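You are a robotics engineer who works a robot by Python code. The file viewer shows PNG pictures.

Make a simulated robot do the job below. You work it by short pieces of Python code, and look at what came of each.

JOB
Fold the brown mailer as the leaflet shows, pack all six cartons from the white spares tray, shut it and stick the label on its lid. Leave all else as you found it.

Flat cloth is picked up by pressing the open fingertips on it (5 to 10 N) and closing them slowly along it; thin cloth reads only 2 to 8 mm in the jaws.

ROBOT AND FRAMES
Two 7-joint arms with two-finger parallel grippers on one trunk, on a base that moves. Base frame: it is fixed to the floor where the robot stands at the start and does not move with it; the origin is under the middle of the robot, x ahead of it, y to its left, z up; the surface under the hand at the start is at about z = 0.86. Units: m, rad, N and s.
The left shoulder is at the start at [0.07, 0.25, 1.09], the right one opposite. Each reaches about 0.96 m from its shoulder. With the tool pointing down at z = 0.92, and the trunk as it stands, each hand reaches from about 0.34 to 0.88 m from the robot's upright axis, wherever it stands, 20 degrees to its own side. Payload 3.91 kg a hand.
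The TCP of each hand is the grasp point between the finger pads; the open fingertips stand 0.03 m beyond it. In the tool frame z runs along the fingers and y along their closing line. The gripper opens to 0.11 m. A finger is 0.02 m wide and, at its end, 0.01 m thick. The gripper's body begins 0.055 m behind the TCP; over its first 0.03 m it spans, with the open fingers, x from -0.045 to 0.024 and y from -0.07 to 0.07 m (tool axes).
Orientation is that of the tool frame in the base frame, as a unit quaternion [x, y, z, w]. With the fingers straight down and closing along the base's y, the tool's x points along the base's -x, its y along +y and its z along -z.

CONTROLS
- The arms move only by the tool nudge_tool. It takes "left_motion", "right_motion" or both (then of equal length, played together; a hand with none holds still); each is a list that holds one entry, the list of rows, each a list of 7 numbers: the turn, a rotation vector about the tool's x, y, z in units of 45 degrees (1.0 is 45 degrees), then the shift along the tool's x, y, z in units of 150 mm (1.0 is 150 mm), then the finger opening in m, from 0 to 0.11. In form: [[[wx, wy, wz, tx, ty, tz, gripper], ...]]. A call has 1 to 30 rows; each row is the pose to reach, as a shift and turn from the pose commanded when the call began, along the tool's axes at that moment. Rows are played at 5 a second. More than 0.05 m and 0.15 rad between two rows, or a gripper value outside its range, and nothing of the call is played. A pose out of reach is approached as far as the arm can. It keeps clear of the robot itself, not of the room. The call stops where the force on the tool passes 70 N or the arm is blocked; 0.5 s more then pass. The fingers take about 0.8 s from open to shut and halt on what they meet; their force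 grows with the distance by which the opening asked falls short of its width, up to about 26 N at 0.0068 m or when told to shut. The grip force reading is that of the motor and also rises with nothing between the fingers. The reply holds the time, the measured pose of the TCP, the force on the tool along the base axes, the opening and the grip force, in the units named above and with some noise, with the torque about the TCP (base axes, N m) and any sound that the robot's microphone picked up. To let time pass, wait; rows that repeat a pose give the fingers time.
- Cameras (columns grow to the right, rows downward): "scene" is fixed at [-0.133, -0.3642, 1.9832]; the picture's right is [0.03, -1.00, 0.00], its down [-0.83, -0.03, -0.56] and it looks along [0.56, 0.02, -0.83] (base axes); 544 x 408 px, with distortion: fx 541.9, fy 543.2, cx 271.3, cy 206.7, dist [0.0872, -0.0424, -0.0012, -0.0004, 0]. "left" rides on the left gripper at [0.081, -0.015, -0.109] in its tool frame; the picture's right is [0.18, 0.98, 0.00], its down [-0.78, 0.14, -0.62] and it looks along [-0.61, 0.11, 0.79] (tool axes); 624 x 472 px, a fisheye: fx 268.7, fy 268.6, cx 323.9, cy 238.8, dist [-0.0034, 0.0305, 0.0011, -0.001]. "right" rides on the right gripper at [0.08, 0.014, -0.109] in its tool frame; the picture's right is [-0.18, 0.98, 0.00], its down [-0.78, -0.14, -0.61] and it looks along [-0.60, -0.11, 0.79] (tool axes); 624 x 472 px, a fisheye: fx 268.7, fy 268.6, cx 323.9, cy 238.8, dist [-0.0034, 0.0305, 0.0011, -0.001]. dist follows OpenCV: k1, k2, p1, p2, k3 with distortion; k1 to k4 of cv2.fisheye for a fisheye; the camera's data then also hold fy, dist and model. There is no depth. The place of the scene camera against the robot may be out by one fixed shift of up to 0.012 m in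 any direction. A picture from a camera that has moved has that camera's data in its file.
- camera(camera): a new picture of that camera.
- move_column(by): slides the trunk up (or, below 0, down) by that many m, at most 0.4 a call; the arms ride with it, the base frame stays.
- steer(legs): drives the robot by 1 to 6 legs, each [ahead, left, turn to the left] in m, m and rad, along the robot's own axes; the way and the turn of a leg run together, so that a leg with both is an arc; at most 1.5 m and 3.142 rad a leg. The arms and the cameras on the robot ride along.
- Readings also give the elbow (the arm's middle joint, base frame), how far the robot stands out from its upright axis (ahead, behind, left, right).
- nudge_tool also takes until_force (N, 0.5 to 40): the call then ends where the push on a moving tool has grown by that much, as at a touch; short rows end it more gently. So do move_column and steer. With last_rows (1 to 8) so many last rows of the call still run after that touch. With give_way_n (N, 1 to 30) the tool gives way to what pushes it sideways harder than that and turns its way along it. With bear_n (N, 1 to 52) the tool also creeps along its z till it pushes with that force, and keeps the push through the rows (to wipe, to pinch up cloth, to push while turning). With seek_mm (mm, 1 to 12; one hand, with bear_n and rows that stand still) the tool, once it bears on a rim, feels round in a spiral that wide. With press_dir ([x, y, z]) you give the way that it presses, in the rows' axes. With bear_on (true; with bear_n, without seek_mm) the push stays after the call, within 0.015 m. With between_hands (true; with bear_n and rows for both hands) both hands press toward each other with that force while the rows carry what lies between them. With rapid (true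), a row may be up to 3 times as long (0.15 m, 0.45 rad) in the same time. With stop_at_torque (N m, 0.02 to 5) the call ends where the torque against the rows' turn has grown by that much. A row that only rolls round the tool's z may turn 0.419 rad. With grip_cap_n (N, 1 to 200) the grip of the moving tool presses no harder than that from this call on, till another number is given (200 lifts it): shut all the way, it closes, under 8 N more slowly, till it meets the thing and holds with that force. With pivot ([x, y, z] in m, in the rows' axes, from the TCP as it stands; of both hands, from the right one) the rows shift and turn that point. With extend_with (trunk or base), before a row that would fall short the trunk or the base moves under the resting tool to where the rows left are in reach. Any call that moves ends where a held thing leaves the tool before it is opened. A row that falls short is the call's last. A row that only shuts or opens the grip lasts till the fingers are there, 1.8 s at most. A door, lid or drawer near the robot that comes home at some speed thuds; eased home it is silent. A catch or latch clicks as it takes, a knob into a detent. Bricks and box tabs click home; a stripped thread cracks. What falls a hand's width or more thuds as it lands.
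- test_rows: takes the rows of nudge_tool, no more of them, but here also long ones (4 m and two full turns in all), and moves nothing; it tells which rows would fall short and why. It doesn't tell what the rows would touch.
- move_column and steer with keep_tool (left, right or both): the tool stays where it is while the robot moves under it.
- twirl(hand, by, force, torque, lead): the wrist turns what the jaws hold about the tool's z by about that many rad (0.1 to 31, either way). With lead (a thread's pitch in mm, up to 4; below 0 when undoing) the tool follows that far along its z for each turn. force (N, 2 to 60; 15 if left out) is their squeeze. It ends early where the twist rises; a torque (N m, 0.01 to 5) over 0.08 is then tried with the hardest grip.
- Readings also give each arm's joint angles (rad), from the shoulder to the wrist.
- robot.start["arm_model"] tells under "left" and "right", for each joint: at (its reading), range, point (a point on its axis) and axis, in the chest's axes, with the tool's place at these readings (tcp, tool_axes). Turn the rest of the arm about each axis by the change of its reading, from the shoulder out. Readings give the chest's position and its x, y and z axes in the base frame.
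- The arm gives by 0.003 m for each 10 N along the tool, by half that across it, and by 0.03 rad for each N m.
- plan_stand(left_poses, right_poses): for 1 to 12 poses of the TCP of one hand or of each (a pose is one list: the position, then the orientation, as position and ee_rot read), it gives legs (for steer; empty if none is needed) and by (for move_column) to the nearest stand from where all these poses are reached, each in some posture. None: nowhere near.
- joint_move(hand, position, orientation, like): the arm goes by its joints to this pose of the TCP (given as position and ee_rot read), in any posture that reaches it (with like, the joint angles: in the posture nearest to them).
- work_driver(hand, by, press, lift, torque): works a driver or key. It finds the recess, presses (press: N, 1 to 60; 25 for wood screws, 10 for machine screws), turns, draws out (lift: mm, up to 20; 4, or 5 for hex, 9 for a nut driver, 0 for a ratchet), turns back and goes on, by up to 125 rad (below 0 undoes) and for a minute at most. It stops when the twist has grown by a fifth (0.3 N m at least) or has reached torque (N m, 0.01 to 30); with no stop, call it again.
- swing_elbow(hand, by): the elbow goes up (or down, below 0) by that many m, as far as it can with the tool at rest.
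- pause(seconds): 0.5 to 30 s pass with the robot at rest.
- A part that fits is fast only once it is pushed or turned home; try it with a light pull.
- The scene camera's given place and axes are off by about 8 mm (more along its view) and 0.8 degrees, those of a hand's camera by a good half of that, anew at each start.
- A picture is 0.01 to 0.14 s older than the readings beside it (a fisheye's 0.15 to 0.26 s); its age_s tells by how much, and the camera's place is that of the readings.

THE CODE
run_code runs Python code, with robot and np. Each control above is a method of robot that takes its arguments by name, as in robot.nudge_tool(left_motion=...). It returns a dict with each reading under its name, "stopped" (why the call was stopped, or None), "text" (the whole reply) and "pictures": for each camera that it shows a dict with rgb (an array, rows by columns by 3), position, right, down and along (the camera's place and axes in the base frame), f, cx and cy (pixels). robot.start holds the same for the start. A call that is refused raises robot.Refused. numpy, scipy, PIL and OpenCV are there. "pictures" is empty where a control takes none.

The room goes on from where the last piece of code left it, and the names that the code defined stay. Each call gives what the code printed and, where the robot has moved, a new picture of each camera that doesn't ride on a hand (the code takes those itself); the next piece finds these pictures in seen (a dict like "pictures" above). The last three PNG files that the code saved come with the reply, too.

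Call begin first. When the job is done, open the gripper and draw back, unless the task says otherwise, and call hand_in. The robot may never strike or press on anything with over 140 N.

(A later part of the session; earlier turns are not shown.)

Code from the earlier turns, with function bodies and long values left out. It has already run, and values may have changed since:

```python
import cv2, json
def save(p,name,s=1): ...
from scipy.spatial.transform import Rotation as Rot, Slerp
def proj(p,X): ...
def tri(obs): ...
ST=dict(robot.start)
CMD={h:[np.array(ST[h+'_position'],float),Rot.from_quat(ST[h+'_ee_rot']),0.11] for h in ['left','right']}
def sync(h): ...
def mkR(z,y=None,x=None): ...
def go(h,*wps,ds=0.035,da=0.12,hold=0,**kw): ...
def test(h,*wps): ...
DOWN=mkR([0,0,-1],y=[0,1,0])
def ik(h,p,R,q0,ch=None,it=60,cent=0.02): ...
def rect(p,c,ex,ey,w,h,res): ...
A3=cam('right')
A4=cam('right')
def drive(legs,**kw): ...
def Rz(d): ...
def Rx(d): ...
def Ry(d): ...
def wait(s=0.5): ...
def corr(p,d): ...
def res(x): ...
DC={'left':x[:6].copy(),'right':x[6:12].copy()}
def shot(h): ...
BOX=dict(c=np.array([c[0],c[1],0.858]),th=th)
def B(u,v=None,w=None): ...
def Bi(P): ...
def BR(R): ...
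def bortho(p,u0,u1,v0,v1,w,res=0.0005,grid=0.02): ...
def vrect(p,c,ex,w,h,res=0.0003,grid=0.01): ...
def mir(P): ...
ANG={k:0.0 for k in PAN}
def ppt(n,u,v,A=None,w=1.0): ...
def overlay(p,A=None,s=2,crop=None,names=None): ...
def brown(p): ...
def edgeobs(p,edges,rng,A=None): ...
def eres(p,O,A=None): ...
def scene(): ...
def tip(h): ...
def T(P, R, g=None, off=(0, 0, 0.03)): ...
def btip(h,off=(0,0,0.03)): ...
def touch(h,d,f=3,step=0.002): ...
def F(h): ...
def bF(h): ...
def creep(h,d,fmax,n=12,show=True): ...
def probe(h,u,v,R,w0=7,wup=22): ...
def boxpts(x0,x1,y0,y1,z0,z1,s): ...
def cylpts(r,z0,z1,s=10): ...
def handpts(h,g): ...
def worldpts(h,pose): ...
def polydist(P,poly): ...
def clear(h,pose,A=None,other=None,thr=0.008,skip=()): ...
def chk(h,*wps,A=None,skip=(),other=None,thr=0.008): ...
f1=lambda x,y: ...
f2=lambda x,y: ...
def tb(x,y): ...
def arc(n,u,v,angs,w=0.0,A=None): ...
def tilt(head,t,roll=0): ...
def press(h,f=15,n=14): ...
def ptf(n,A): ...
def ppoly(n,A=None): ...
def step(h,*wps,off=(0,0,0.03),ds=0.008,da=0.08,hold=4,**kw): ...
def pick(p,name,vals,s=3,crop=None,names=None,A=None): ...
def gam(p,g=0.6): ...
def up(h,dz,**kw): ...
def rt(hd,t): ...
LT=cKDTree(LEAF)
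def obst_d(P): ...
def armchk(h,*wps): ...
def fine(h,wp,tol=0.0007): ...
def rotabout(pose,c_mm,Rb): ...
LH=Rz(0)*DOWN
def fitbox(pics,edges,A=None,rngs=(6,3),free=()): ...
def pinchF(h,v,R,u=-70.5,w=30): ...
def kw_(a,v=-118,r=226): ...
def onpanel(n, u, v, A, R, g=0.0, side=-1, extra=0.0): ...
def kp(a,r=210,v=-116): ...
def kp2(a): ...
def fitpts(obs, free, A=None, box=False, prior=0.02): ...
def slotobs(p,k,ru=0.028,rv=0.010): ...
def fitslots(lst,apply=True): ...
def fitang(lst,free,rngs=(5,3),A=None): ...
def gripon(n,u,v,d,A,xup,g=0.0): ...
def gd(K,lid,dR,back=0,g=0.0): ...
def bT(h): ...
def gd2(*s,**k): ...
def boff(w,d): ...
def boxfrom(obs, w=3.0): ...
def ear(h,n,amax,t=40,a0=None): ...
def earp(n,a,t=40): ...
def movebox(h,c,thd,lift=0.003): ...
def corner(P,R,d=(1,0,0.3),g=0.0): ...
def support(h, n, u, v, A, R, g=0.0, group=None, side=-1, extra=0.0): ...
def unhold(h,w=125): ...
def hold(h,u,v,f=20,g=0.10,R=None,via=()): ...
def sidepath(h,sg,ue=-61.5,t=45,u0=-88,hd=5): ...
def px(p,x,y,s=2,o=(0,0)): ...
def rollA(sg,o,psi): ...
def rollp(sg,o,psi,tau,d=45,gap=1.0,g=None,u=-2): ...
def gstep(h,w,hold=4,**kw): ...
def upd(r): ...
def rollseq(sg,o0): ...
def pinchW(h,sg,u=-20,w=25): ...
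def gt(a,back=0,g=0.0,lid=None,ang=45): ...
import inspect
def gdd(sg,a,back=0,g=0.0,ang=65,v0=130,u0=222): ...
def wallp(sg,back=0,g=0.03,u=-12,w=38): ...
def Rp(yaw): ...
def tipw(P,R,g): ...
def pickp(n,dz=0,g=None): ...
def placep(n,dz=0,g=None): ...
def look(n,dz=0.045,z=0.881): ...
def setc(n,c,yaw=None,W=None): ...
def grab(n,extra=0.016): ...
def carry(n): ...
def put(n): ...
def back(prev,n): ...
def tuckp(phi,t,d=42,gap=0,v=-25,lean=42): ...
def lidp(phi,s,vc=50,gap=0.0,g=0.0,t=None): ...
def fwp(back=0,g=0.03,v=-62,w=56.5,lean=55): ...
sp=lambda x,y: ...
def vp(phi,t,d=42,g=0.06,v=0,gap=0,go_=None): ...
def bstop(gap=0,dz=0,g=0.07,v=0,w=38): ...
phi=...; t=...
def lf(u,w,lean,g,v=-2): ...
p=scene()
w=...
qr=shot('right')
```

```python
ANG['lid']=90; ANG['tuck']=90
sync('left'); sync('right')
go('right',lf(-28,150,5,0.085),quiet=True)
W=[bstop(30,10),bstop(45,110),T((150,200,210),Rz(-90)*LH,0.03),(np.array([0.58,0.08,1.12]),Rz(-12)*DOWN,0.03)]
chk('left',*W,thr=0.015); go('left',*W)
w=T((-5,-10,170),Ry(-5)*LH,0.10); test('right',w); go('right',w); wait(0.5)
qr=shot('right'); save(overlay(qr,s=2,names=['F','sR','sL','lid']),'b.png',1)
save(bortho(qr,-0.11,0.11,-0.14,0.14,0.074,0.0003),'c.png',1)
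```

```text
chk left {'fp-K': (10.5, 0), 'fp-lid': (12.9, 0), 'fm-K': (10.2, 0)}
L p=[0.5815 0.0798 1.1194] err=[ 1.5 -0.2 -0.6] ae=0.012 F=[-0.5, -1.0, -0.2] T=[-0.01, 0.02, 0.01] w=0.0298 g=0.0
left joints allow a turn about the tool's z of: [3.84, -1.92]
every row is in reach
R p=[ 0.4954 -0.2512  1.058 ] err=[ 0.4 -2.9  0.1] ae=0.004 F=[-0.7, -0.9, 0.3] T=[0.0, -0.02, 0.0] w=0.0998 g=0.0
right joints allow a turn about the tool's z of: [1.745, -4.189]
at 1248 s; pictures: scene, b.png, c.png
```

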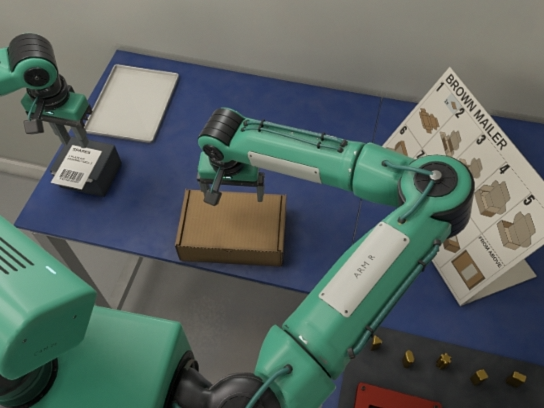

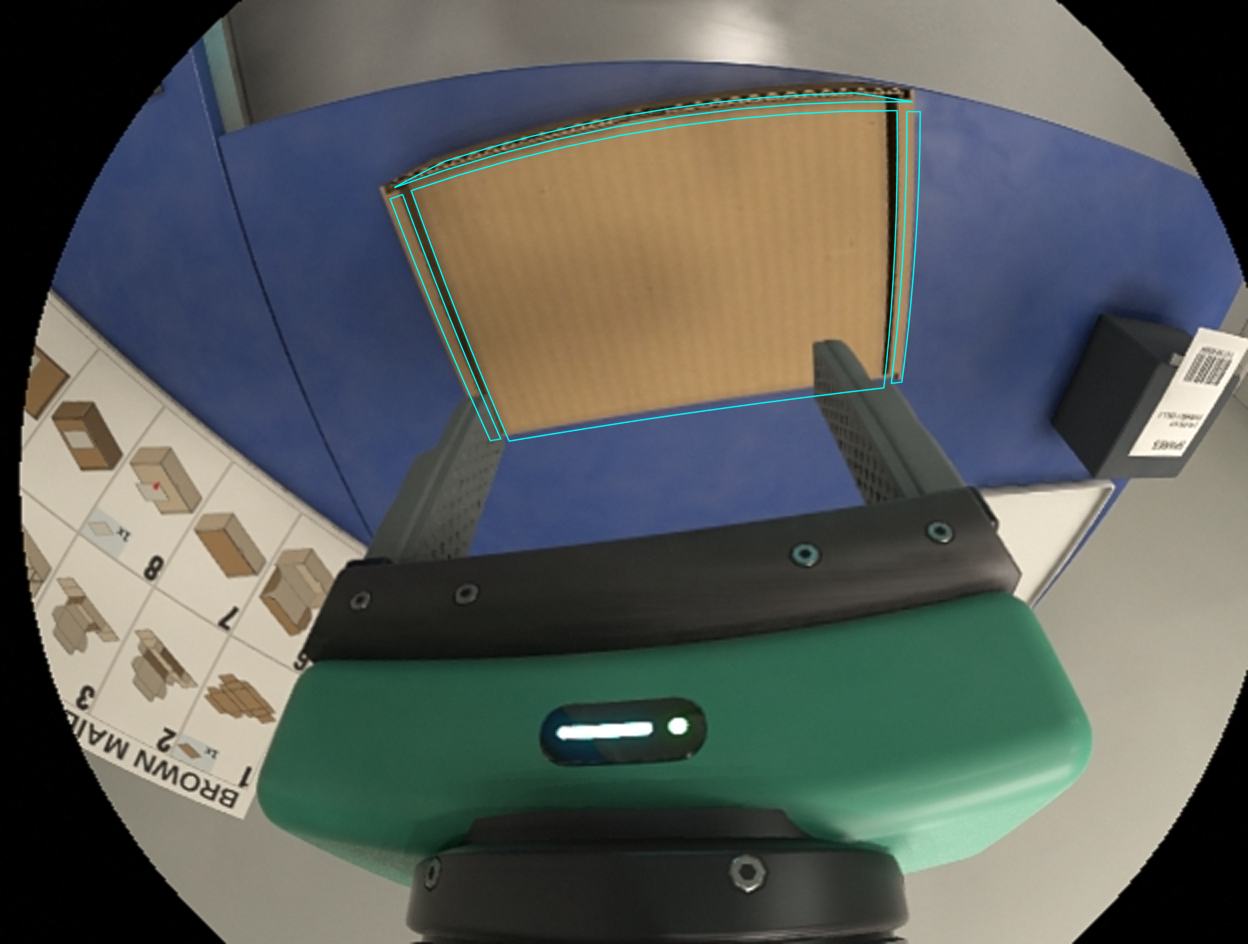

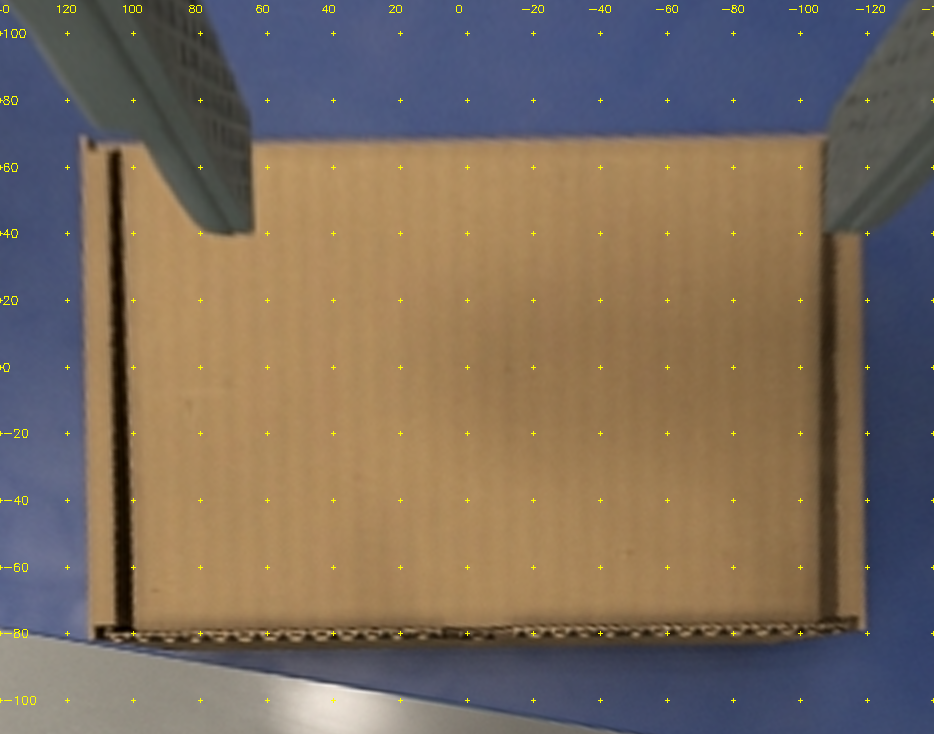

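```python
BOX['c']=B(np.array([-0.006,-0.0025,0])); BOX['th']+=np.radians(0.7); print(BOX)
def pushp(gap,w=28): return T((-76.5-gap,0,w),Ry(-10)*LH,0.11,off=(-0.01,0,0.03))
W=[pushp(18,140),pushp(15,28),pushp(2)]
c=chk('right',*W,thr=0.012); test('right',*W)
c0=BOX['c'].copy(); t0=BOX['th']; c1=np.array([0.58,-0.24,0.858]); t1=np.radians(-10)
P=[]
for k in np.linspace(0,1,9):
    BOX['c']=c0+(c1-c0)*k; BOX['th']=t0+(t1-t0)*k; P.append(pushp(-1))
BOX['c']=c0; BOX['th']=t0
go('right',W[0],quiet=True); sync('right'); go('right',W[1],ds=0.015,quiet=True); fine('right',W[1])
r=step('right',*P,ds=0.005,off=(-0.01,0,0.03))
BOX['c']=c1; BOX['th']=t1
go('right',pushp(15),ds=0.008,quiet=True); go('right',pushp(20,130),T((-5,0,170),Ry(-5)*LH,0.11)); wait(0.5)
qr=shot('right'); save(bortho(qr,-0.11,0.11,-0.14,0.14,0.074,0.0003),'c.png',1)
```

```text
{'c': array([ 0.497 , -0.2409,  0.858 ]), 'th': np.float64(-0.03713078576596954)}
chk right {'fp-F': (1.8, 21), 'fp-tuck': (4.9, 21), 'fm-F': (1.8, 21), 'fm-tuck': (4.9, 21)}
every row is in reach
r [ 8.9 16.8 27.6] [-1.   0.2  0.3] | other [ 72.4 323.3 231. ] [ 0.1  0.2 -0.3] 
R p=[ 0.573  -0.2369  1.0581] err=[0.5 1.8 0.2] ae=0.005 F=[0.1, -1.0, 0.4] T=[0.02, 0.0, 0.0] w=0.1096 g=0.1
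right joints allow a turn about the tool's z of: [1.745, -4.189]
at 1263 s; pictures: scene, c.png
```

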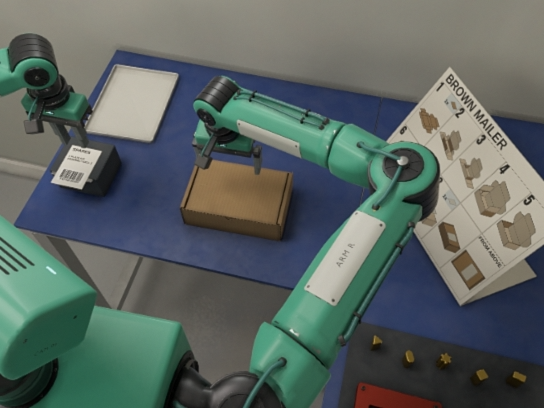

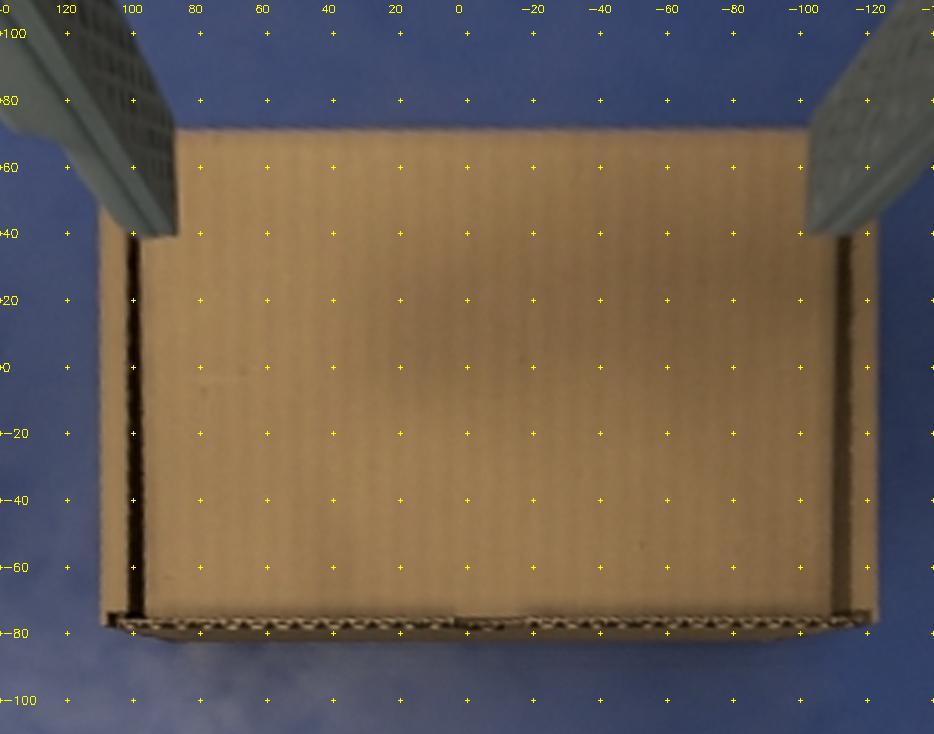

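```python
BOX['c']=B(np.array([-0.002,-0.0065,0])); BOX['th']+=np.radians(0.2); print(BOX)
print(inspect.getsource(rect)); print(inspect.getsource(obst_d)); print(LT if np.size(LT)<30 else np.shape(LT))
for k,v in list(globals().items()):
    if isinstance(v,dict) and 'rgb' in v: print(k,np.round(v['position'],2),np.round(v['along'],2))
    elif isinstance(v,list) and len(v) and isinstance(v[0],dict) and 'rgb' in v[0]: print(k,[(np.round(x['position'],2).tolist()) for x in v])
```

```text
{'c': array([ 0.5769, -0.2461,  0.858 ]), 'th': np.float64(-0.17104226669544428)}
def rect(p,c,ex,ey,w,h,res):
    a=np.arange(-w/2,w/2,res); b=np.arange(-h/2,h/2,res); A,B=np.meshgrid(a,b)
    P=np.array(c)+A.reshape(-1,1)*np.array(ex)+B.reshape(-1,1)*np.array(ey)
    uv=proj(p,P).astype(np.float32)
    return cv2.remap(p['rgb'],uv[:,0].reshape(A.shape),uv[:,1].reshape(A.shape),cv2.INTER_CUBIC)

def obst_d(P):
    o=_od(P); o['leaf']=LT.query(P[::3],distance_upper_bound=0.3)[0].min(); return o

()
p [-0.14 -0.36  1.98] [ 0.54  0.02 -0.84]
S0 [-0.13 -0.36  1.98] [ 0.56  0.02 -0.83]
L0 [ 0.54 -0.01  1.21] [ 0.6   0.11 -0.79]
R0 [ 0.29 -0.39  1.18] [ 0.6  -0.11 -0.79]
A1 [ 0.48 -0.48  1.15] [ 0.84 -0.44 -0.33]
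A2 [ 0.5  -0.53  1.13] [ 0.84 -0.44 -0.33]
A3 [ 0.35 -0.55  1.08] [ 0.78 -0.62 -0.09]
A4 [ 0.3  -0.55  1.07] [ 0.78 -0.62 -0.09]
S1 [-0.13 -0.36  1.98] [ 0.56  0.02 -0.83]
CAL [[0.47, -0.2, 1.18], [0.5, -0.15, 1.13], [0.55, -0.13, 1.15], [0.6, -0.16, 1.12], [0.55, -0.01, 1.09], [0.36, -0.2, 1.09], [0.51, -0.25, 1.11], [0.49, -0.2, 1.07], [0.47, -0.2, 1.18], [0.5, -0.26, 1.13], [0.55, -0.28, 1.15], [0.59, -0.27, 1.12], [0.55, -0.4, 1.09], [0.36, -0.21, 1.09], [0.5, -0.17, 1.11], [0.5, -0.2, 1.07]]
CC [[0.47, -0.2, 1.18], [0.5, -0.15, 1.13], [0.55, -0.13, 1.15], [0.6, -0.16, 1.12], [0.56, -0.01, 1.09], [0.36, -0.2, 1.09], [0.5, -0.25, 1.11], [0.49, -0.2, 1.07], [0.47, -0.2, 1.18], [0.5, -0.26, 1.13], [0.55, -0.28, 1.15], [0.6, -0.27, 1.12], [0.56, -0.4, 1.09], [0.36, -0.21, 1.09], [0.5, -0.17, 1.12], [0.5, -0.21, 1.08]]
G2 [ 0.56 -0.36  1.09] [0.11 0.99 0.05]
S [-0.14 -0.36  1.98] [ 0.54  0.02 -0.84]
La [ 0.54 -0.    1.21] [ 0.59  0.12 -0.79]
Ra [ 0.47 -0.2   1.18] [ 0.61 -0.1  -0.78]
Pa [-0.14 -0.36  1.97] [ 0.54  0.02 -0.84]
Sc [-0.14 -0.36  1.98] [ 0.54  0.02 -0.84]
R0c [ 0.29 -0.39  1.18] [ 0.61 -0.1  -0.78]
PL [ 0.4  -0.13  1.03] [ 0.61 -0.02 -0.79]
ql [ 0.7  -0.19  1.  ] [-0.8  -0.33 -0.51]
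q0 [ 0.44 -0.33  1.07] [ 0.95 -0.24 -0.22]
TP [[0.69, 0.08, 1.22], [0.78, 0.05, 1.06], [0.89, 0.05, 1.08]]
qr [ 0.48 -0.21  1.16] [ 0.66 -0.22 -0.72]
at 1263 s; pictures: none, as the robot has not moved
```

```python
D=LT.data; c=D.mean(0); print(D.min(0),D.max(0))
ex=np.array([0.340-0.722,-0.745+0.575,0]); ex/=np.linalg.norm(ex)
top=D[D[:,2]>D[:,2].max()-0.005].mean(0); bot=np.array([0.531,-0.66,0.86]); ey=bot-top; ey-=ex*(ey@ex); ey/=np.linalg.norm(ey); print(ex,ey)
cc=np.array([0.340,-0.745,0.86])-ex*0.125-ey*0.075
ims=[rect(corr(a,DC['right']),cc,ex,ey,0.27,0.15,0.00022) for a in (A4,A3)]
save(np.vstack(ims),'a.png',1)
```

```text
[ 0.3402 -1.0264  0.8568] [ 0.8472 -0.5752  1.1211]
[-0.9136 -0.4066  0.    ] [-0.2069  0.465  -0.8608]
at 1263 s; pictures: a.png
```

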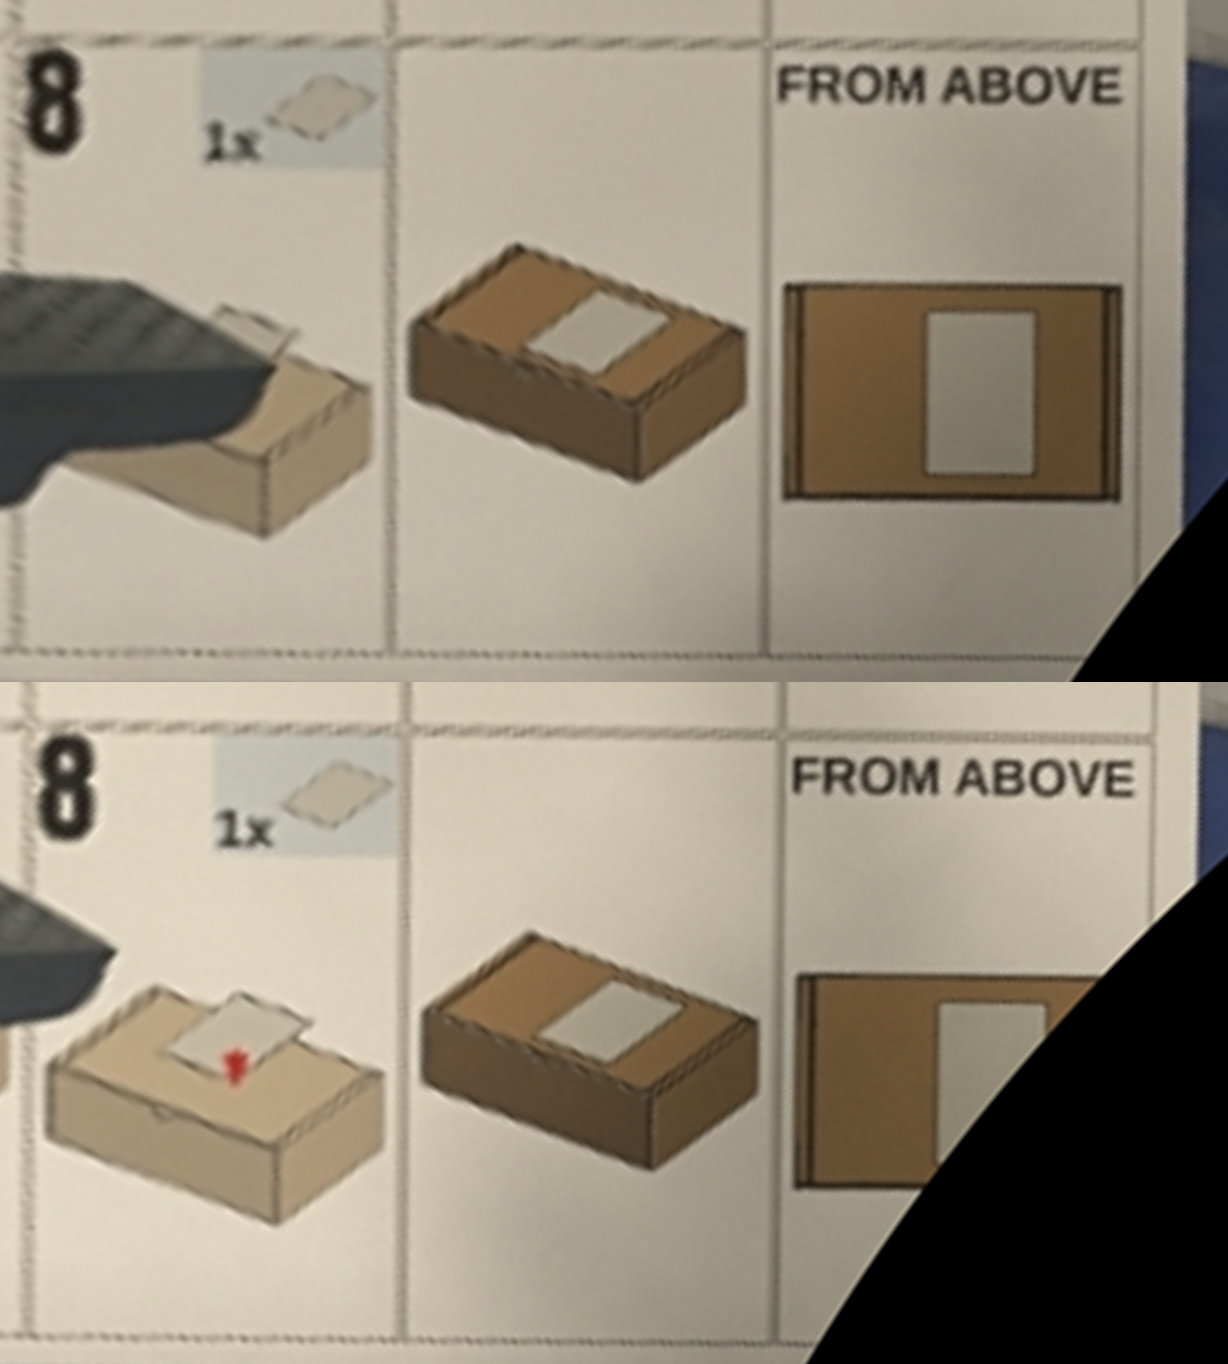

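```python
LB=[]
V=[(np.array([0.655,0.14,1.02]),Rz(-12)*Ry(-5)*DOWN,0.11),(np.array([0.535,0.165,0.99]),Rz(-12)*Ry(-30)*DOWN,0.11),(np.array([0.62,0.10,1.01]),Rz(-100)*Ry(-10)*DOWN,0.11)]
sync('left'); chk('left',*V,thr=0.015); test('left',*V)
for w in V:
    go('left',w); wait(0.5); LB.append(shot('left'))
save(LB[0],'a.png',2); save(LB[1],'b.png',2); save(LB[2],'c.png',2)
```

```text
chk left {}
every row is in reach
L p=[0.6557 0.1391 1.0194] err=[ 0.7 -0.9 -0.6] ae=0.006 F=[0.5, 0.5, 0.6] T=[0.0, -0.02, 0.0] w=0.1099 g=0.0
left joints allow a turn about the tool's z of: [3.665, -2.269]
L p=[0.5344 0.1656 0.9899] err=[-0.6  0.6 -0.1] ae=0.005 F=[-0.3, 0.1, -0.9] T=[0.01, -0.01, 0.0] w=0.1099 g=0.1
left joints allow a turn about the tool's z of: [4.363, -1.92]
L p=[0.6204 0.0997 1.0097] err=[ 0.4 -0.3 -0.3] ae=0.006 F=[-0.5, -0.2, 0.6] T=[-0.02, 0.01, 0.01] w=0.1099 g=0.0
left joints allow a turn about the tool's z of: [2.094, -3.665]
at 1272 s; pictures: scene, a.png, b.png, c.png
```

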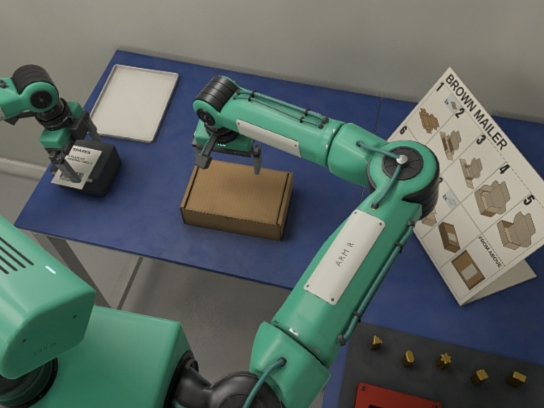

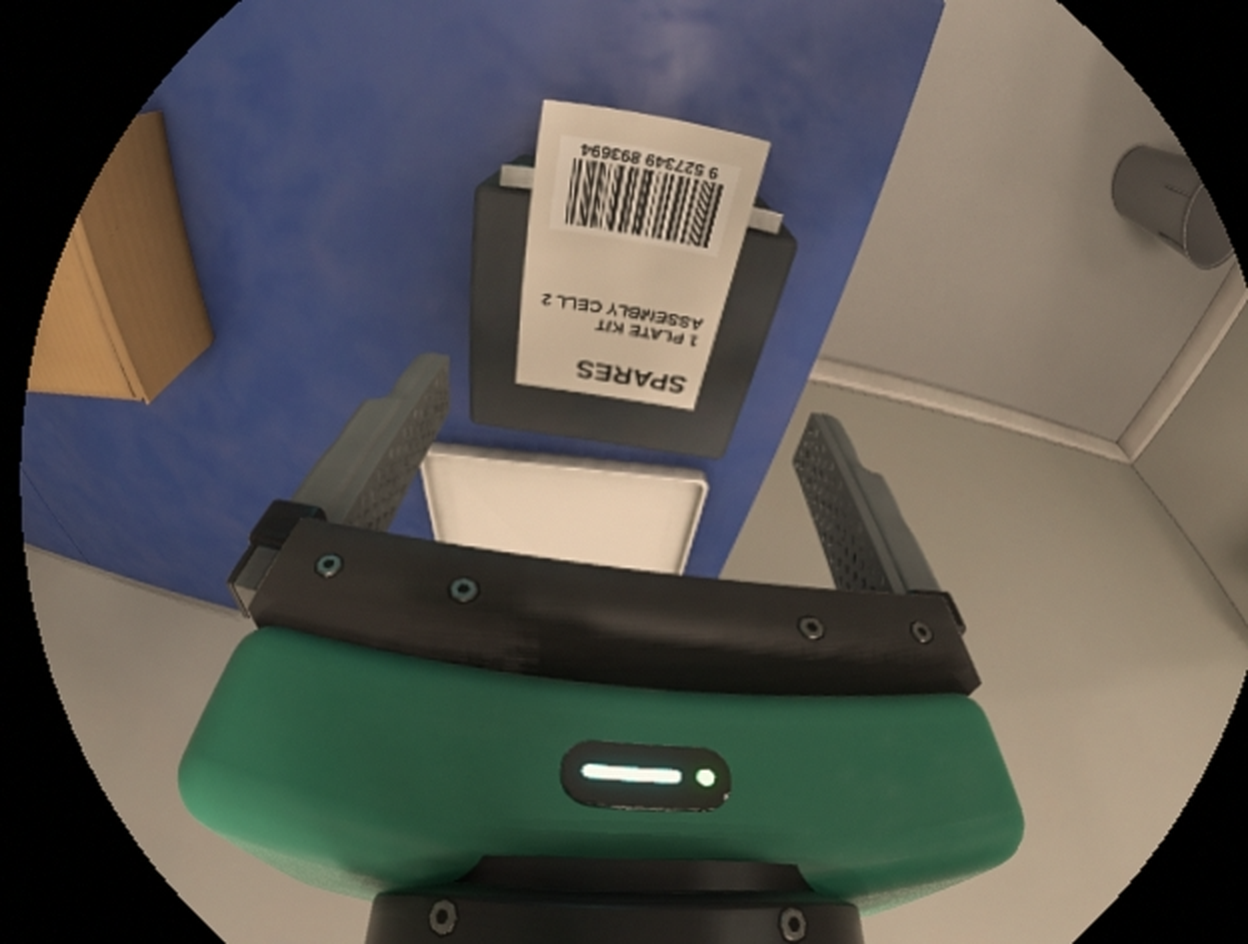

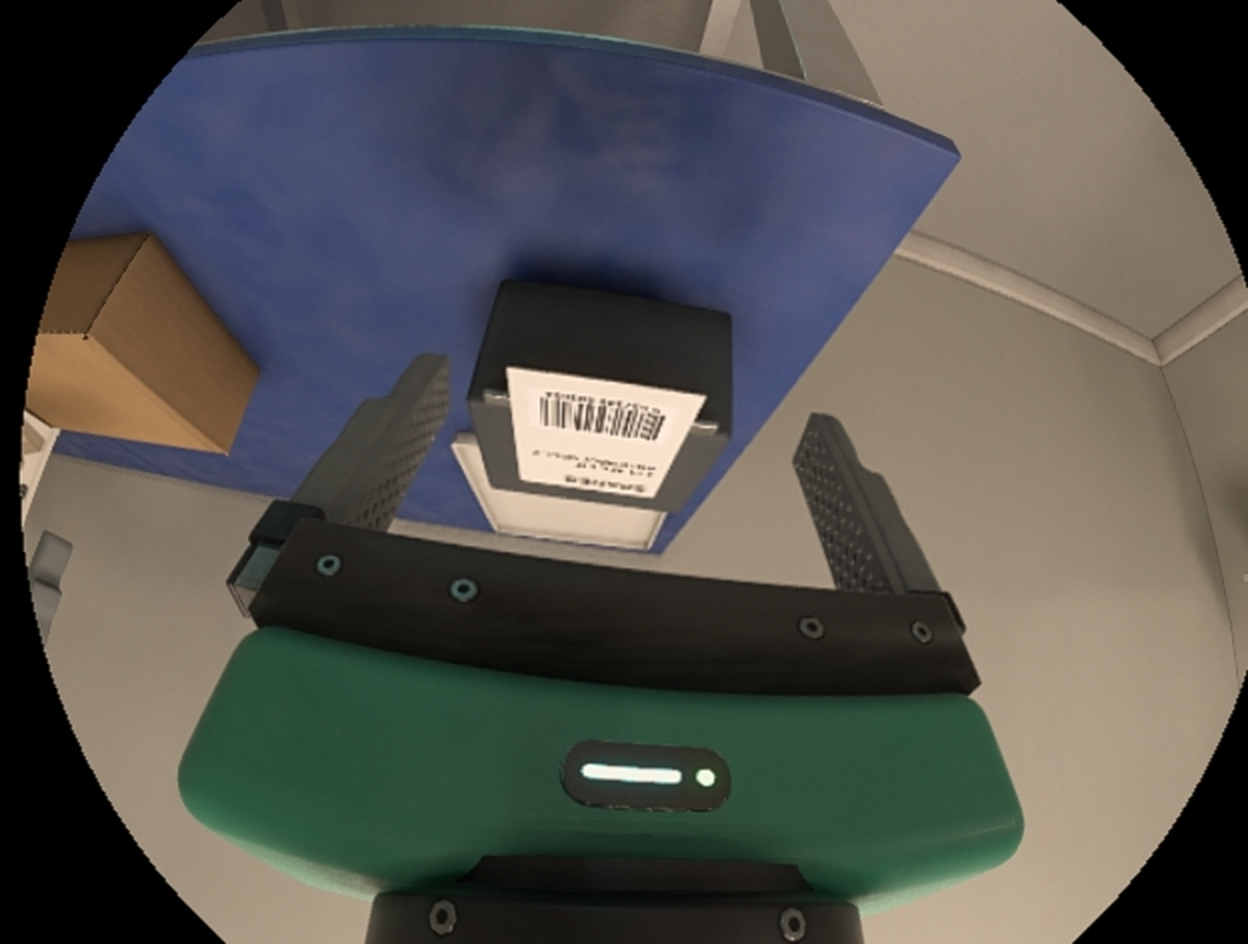

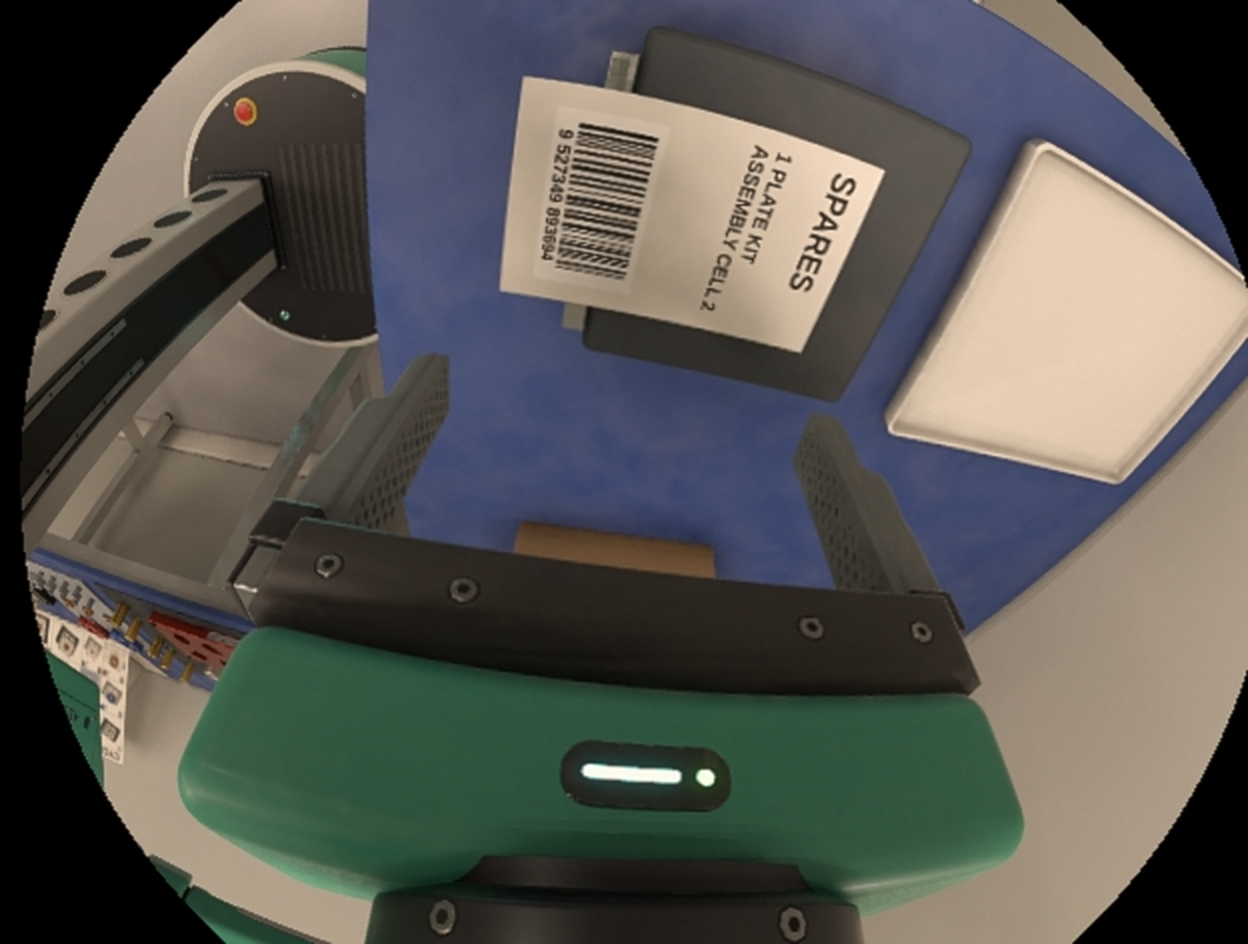

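```python
h2=lambda x,y:(x/2-.25,y/2-.25)
co={'FR':[(544,100),(506,367),(500,290)],'FL':[(770,142),(705,394),(523,76)],'BL':[(694,410),(655,497),(885,170)],'BR':[(516,383),(520,479),(801,352)],
    'barR':[(502,166),(484,392),(563,328)],'barL':[(783,214),(718,424),(612,52)]}
LC={}
for k,v in co.items():
    X,r=tri([(LB[i],*h2(*v[i])) for i in range(3)]); LC[k]=X; print(k,X.round(4),r)
d=(LC['BL']+LC['BR']-LC['FL']-LC['FR'])/2; print('len',np.linalg.norm(d),np.degrees(np.arctan2(d[1],d[0])),'w',np.linalg.norm(LC['FL']-LC['FR']),np.degrees(np.arctan2(*(LC['FL']-LC['FR'])[1::-1])))
LF=(LC['FL']+LC['FR'])/2; dn=d*[1,1,0]/np.linalg.norm(d[:2]); print(LF,'overhang',((LC['barR']+LC['barL'])/2-LF)@dn)
def labp(back=0,dz=0,g=0.03,side=1,ov=0.016,tilt=0):
    z=dn*np.cos(np.radians(tilt))+np.array([0,0,-np.sin(np.radians(tilt))])
    return tipw(LF+dn*(ov-back)+[0,0,dz],mkR(z,x=side*np.cross([0,0,1],dn)),g)
def layp(dw=0,tl=8,side=1,ov=16,g=None,du=0,dv=0):
    z=np.array([np.cos(np.radians(tl)),0,-np.sin(np.radians(tl))])
    far=np.array([-1+57.5+du,-19+dv,74+dw]); return T(far-z*(115-ov),mkR(z,x=[0,side,0]),g)
for side in (1,-1):
    print('side',side)
    test('left',labp(0.08,0.06,side=side),labp(0.04,side=side),labp(side=side),labp(0.03,0.06,side=side),layp(50,side=side),layp(0,side=side),layp(0,side=side,du=-50))
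    qq=ST['left_joint angles']
    for w in (labp(0.08,0.06,side=side),labp(side=side),layp(0,side=side)):
        qq,e,J=ik('left',w[0],w[1],qq); print(qq.round(2),round(e,4),J[3].round(2),clear('left',(w[0],w[1],0.02),thr=0.02))
```

```text
FR [0.5674 0.1134 0.935 ] [0.0013, 0.0007, 0.0007]
FL [0.5834 0.1873 0.9346] [0.0014, 0.0008, 0.0009]
BL [0.6955 0.1635 0.9341] [0.0011, 0.0007, 0.0012]
BR [0.6791 0.0885 0.9339] [0.0012, 0.0006, 0.0009]
barR [0.5889 0.0963 0.9332] [0.0014, 0.0007, 0.0014]
barL [0.6095 0.1937 0.933 ] [0.0017, 0.0008, 0.0013]
len 0.11454873609990639 -12.261144806550238 w 0.07562877943210264 77.8262161956145
[0.5754 0.1503 0.9348] overhang 0.024394022918150578
side 1
every row is in reach
[ 0.77  1.3  -1.7   2.38 -0.99 -1.27  0.43] 0.0 [0.25 0.54 1.16] {}
[ 0.7   1.13 -1.56  2.1  -0.97 -1.15  0.48] 0.0 [0.28 0.51 1.1 ] {'fp-disp': np.float64(-0.2), 'fm-disp': np.float64(-2.8), 'body-table': np.float64(18.8)}
[ 0.66  0.07 -1.41  1.72 -0.75 -1.52 -0.17] 0.0001 [0.34 0.15 0.93] {'fm-F': np.float64(-0.8), 'fm-lid': np.float64(-1.5), 'fm-tuck': np.float64(-1.4)}
side -1
every row is in reach
[ 0.42  1.3  -1.32  2.38  2.14  1.19  0.37] 0.0002 [0.22 0.55 1.13] {}
[ 0.44  1.11 -1.24  2.1   2.14  1.04  0.4 ] 0.0 [0.25 0.51 1.07] {'fp-disp': np.float64(-2.8), 'fm-disp': np.float64(-0.2), 'body-table': np.float64(18.8)}
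[ 0.45  0.01 -1.2   1.72  2.23  1.35 -0.32] 0.0001 [0.27 0.14 0.89] {'fp-F': np.float64(-0.8), 'fp-lid': np.float64(-1.5), 'fp-tuck': np.float64(-1.4)}
at 1272 s; pictures: scene
```

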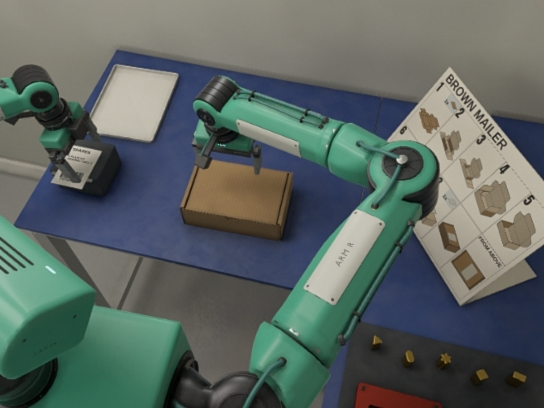

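```python
go('left',(np.array([0.60,0.13,1.06]),None,0.03),quiet=True)
r=drive([[-0.06,0.0,0.0]])
W=[labp(0.08,0.07),labp(0.045,0.0)]
c=chk('left',*W,thr=0.015); test('left',*W)
go('left',W[0],ds=0.03,da=0.1); print(ST['left_elbow'],ST['left_joint angles'])
go('left',W[1],ds=0.015); fine('left',W[1]); wait(0.5); print(ST['left_elbow'])
def labov(p,P,s=2,crop=None):
    im=cv2.resize(p['rgb'],None,fx=s,fy=s,interpolation=cv2.INTER_CUBIC).copy()
    Q=np.vstack([np.linspace(P[i],P[(i+1)%4],10) for i in range(4)]); uv=(proj(p,Q)+0.5)*s-0.5
    cv2.polylines(im,[np.round(uv*8).astype(np.int32)],True,(0,255,255),1,cv2.LINE_AA,3)
    if crop: im=im[int(crop[1]*s):int(crop[3]*s),int(crop[0]*s):int(crop[2]*s)]
    return im
LP4=np.array([LC[k] for k in ('FR','FL','BL','BR')])
q=shot('left'); save(labov(q,LP4),'b.png',1)
```

```text
L p=[0.539  0.1422 1.0603] err=[0. 0. 0.] ae=0.000 F=[-0.3, 0.1, -0.7] T=[0.04, 0.0, 0.01] w=0.0299 g=0.0
R p=[ 0.5145 -0.226   1.0575] err=[0. 0. 0.] ae=0.000 F=[-0.9, 0.1, 0.4] T=[0.03, 0.02, 0.01] w=0.1096 g=0.1
[-0.079, -0.0431, -0.178] [-0.07, -0.0433, 1.2488]
chk left {}
every row is in reach
L p=[0.4855 0.1702 1.0047] err=[ 2.  -0.1 -0.1] ae=0.004 F=[-0.6, -0.8, -0.7] T=[-0.03, 0.01, 0.04] w=0.0299 g=0.0
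left joints allow a turn about the tool's z of: [3.491, -2.618]
[0.2091, 0.5384, 1.1527] [0.88, 1.248, -1.656, 2.29, -0.857, -1.185, 0.408]
L p=[0.5177 0.1619 0.937 ] err=[-0.  -1.   2.2] ae=0.004 F=[0.4, 0.4, -0.7] T=[-0.01, 0.0, 0.0] w=0.0299 g=0.1
left joints allow a turn about the tool's z of: [3.84, -2.618]
[0.2361, 0.5138, 1.1181]
at 1282 s; pictures: scene, b.png
```

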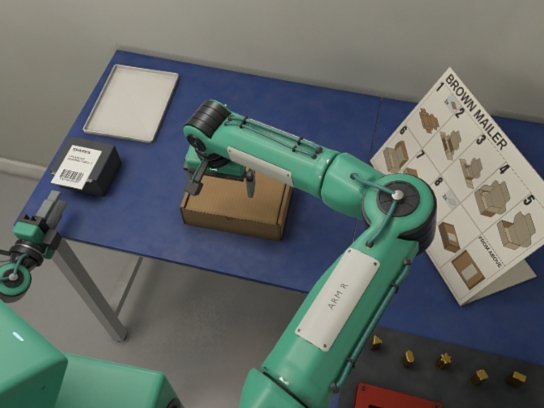

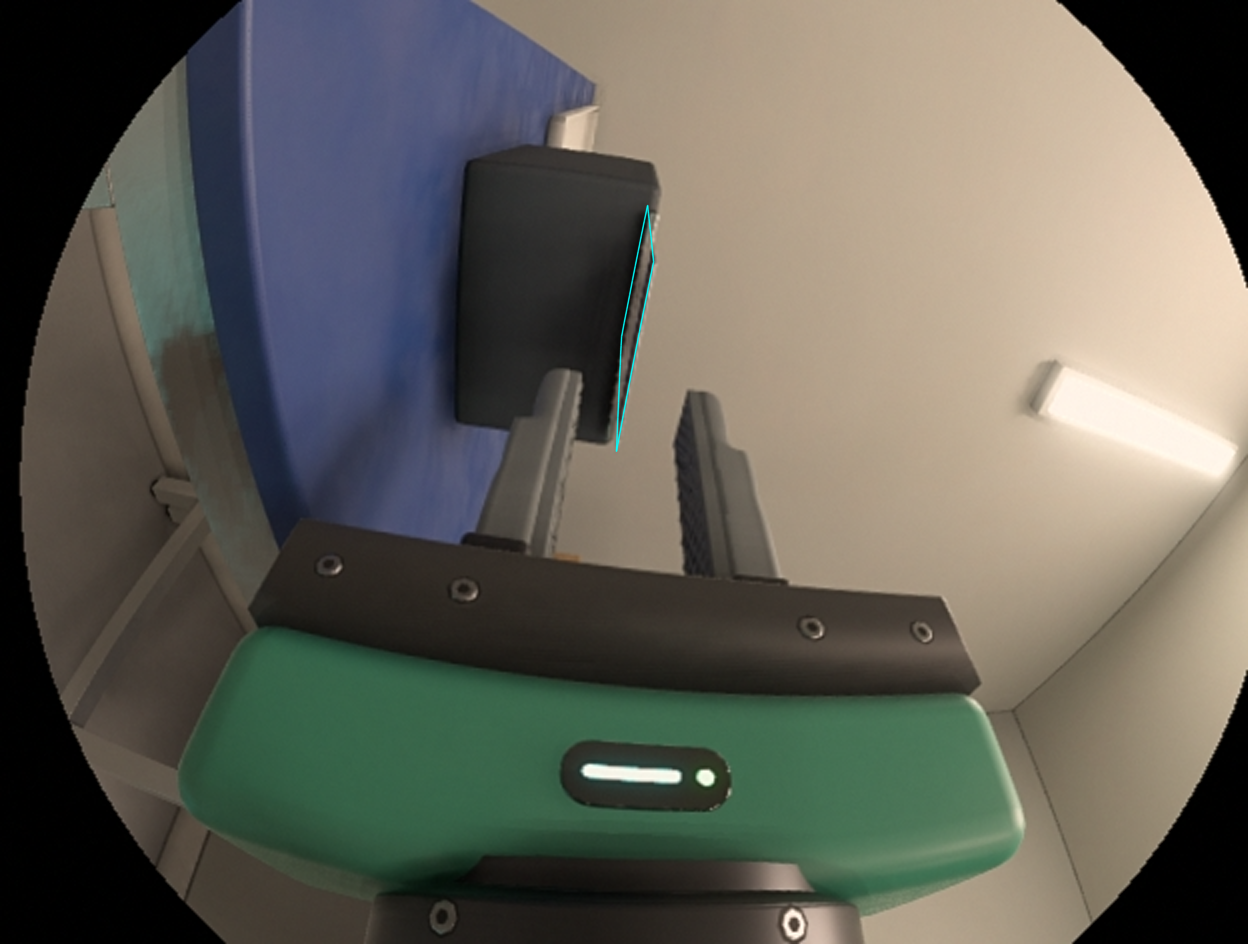

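```python
go('left',labp(0.02),ds=0.01,quiet=True); fine('left',labp(0.02))
go('left',labp(0.0),ds=0.005,hold=2,until_force=4); fine('left',labp(0.0))
go('left',(None,None,0.012),hold=4); wait(0.5)
q=shot('left'); save(np.hstack([labov(q,LP4,5,(250,100,390,280)),overlay(gam(q,0.6),s=5,crop=(250,100,390,280),names=[])]),'b.png',1)
tip=np.array(ST['left_position'])+Rot.from_quat(ST['left_ee_rot']).apply([0,0,0.03]); print(tip,LF+dn*0.016)
```

```text
L p=[0.5605 0.1535 0.9345] err=[-1.2  0.2 -0.3] ae=0.003 F=[0.09, -0.29, -0.38] T=[0.01, 0.0, 0.0] w=0.0299 g=0.0
left joints allow a turn about the tool's z of: [3.84, -2.618]
L p=[0.5622 0.1539 0.9339] err=[ 0.5  0.6 -0.9] ae=0.011 F=[-0.01, 0.14, -0.06] T=[0.05, 0.01, 0.01] w=0.0119 g=0.1
left joints allow a turn about the tool's z of: [3.84, -2.618]
[0.5915 0.1473 0.934 ] [0.591  0.1469 0.9348]
at 1289 s; pictures: scene, b.png
```

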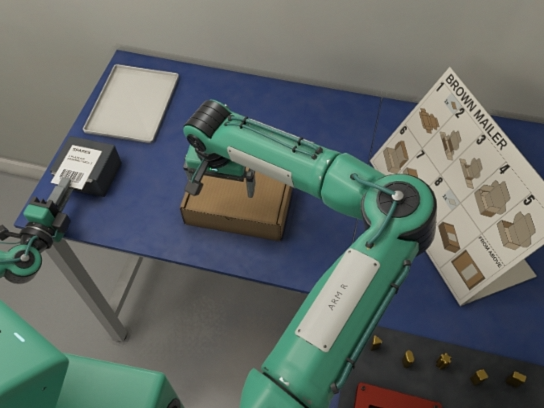

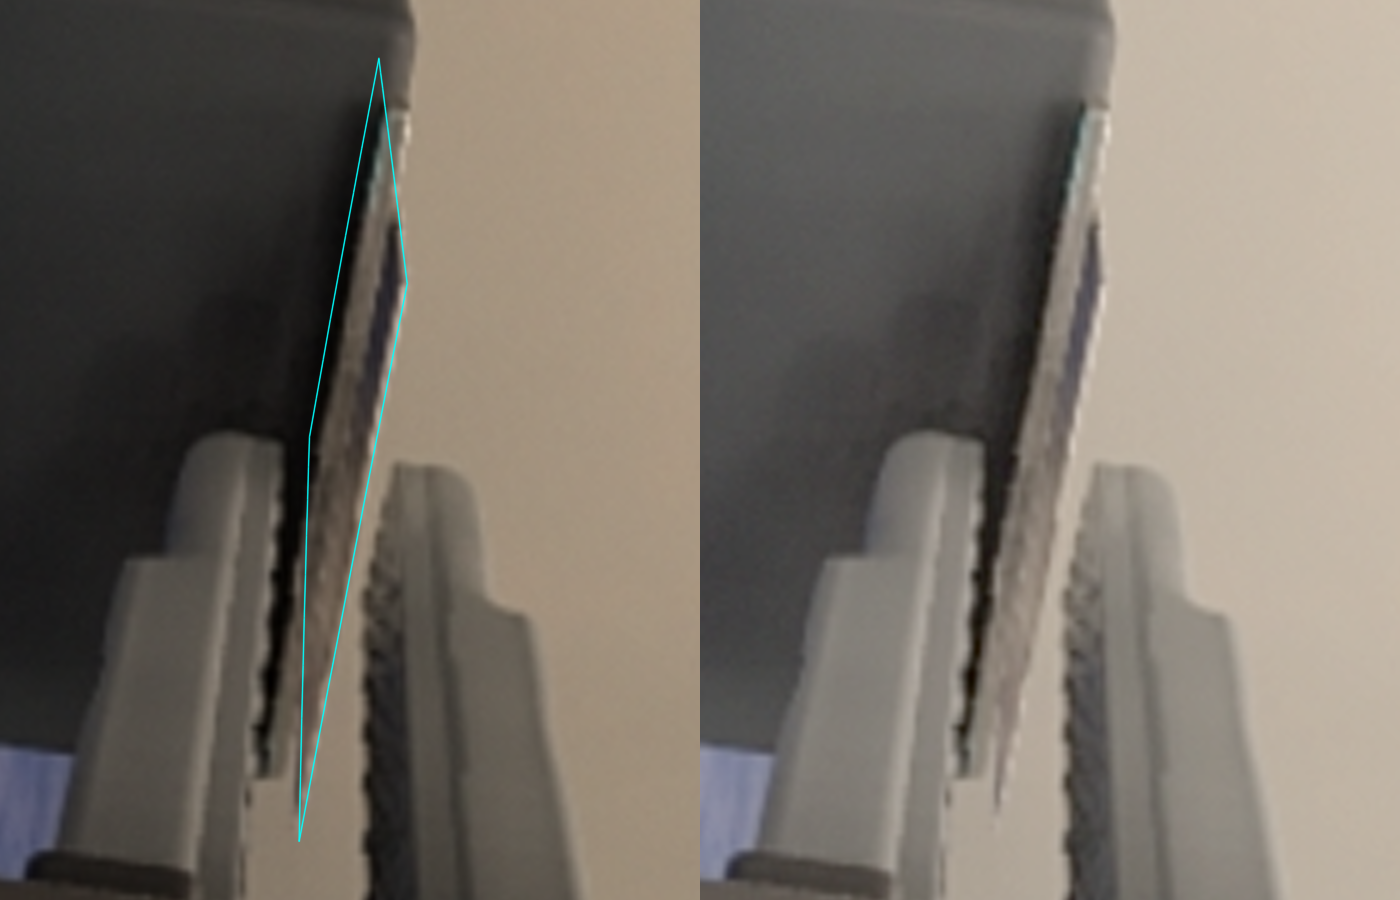

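```python
sync('left'); go('left',(CMD['left'][0]+[0,0,0.0015],),hold=3,quiet=True)
go('left',(None,None,0.0),hold=6)
p0=CMD['left'][0].copy()
for b in (0.003,0.007,0.012,0.02):
    r=go('left',(p0-dn*b+[0,0,b*0.15],),ds=0.003,hold=3)
    if r.get('bad') or np.linalg.norm(F('left'))>8: break
q=shot('left'); save(gam(q,0.7),'b.png',2)
p=scene(); save(overlay(p,s=6,crop=(20,120,150,240),names=[]),'a.png',1)
```

```text
L p=[0.5625 0.154  0.9361] err=[0.3 0.1 0.7] ae=0.003 F=[-0.5, 0.42, 2.22] T=[-0.1, -0.03, 0.03] w=0.0 g=23.8
left joints allow a turn about the tool's z of: [3.84, -2.618]
L p=[0.5586 0.1542 0.9347] err=[-0.7 -0.3 -1.1] ae=0.003 F=[0.01, -0.22, 0.22] T=[-0.01, 0.0, 0.02] w=0.0 g=24.4
left joints allow a turn about the tool's z of: [3.84, -2.618]
L p=[0.5565 0.1548 0.9365] err=[ 1.1 -0.6  0.1] ae=0.003 F=[-0.36, -0.34, 0.36] T=[-0.03, 0.01, 0.0] w=0.0 g=24.5
left joints allow a turn about the tool's z of: [3.84, -2.618]
L p=[0.5511 0.1569 0.9355] err=[ 0.6  0.5 -1.7] ae=0.003 F=[-0.38, 0.03, -0.02] T=[-0.01, 0.02, -0.03] w=0.0 g=24.7
left joints allow a turn about the tool's z of: [3.84, -2.618]
L p=[0.5413 0.1588 0.9369] err=[-1.4  0.7 -1.5] ae=0.003 F=[0.06, 0.57, 0.31] T=[0.01, 0.02, -0.01] w=0.0 g=24.6
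left joints allow a turn about the tool's z of: [3.84, -2.618]
at 1297 s; pictures: scene, b.png, a.png
```

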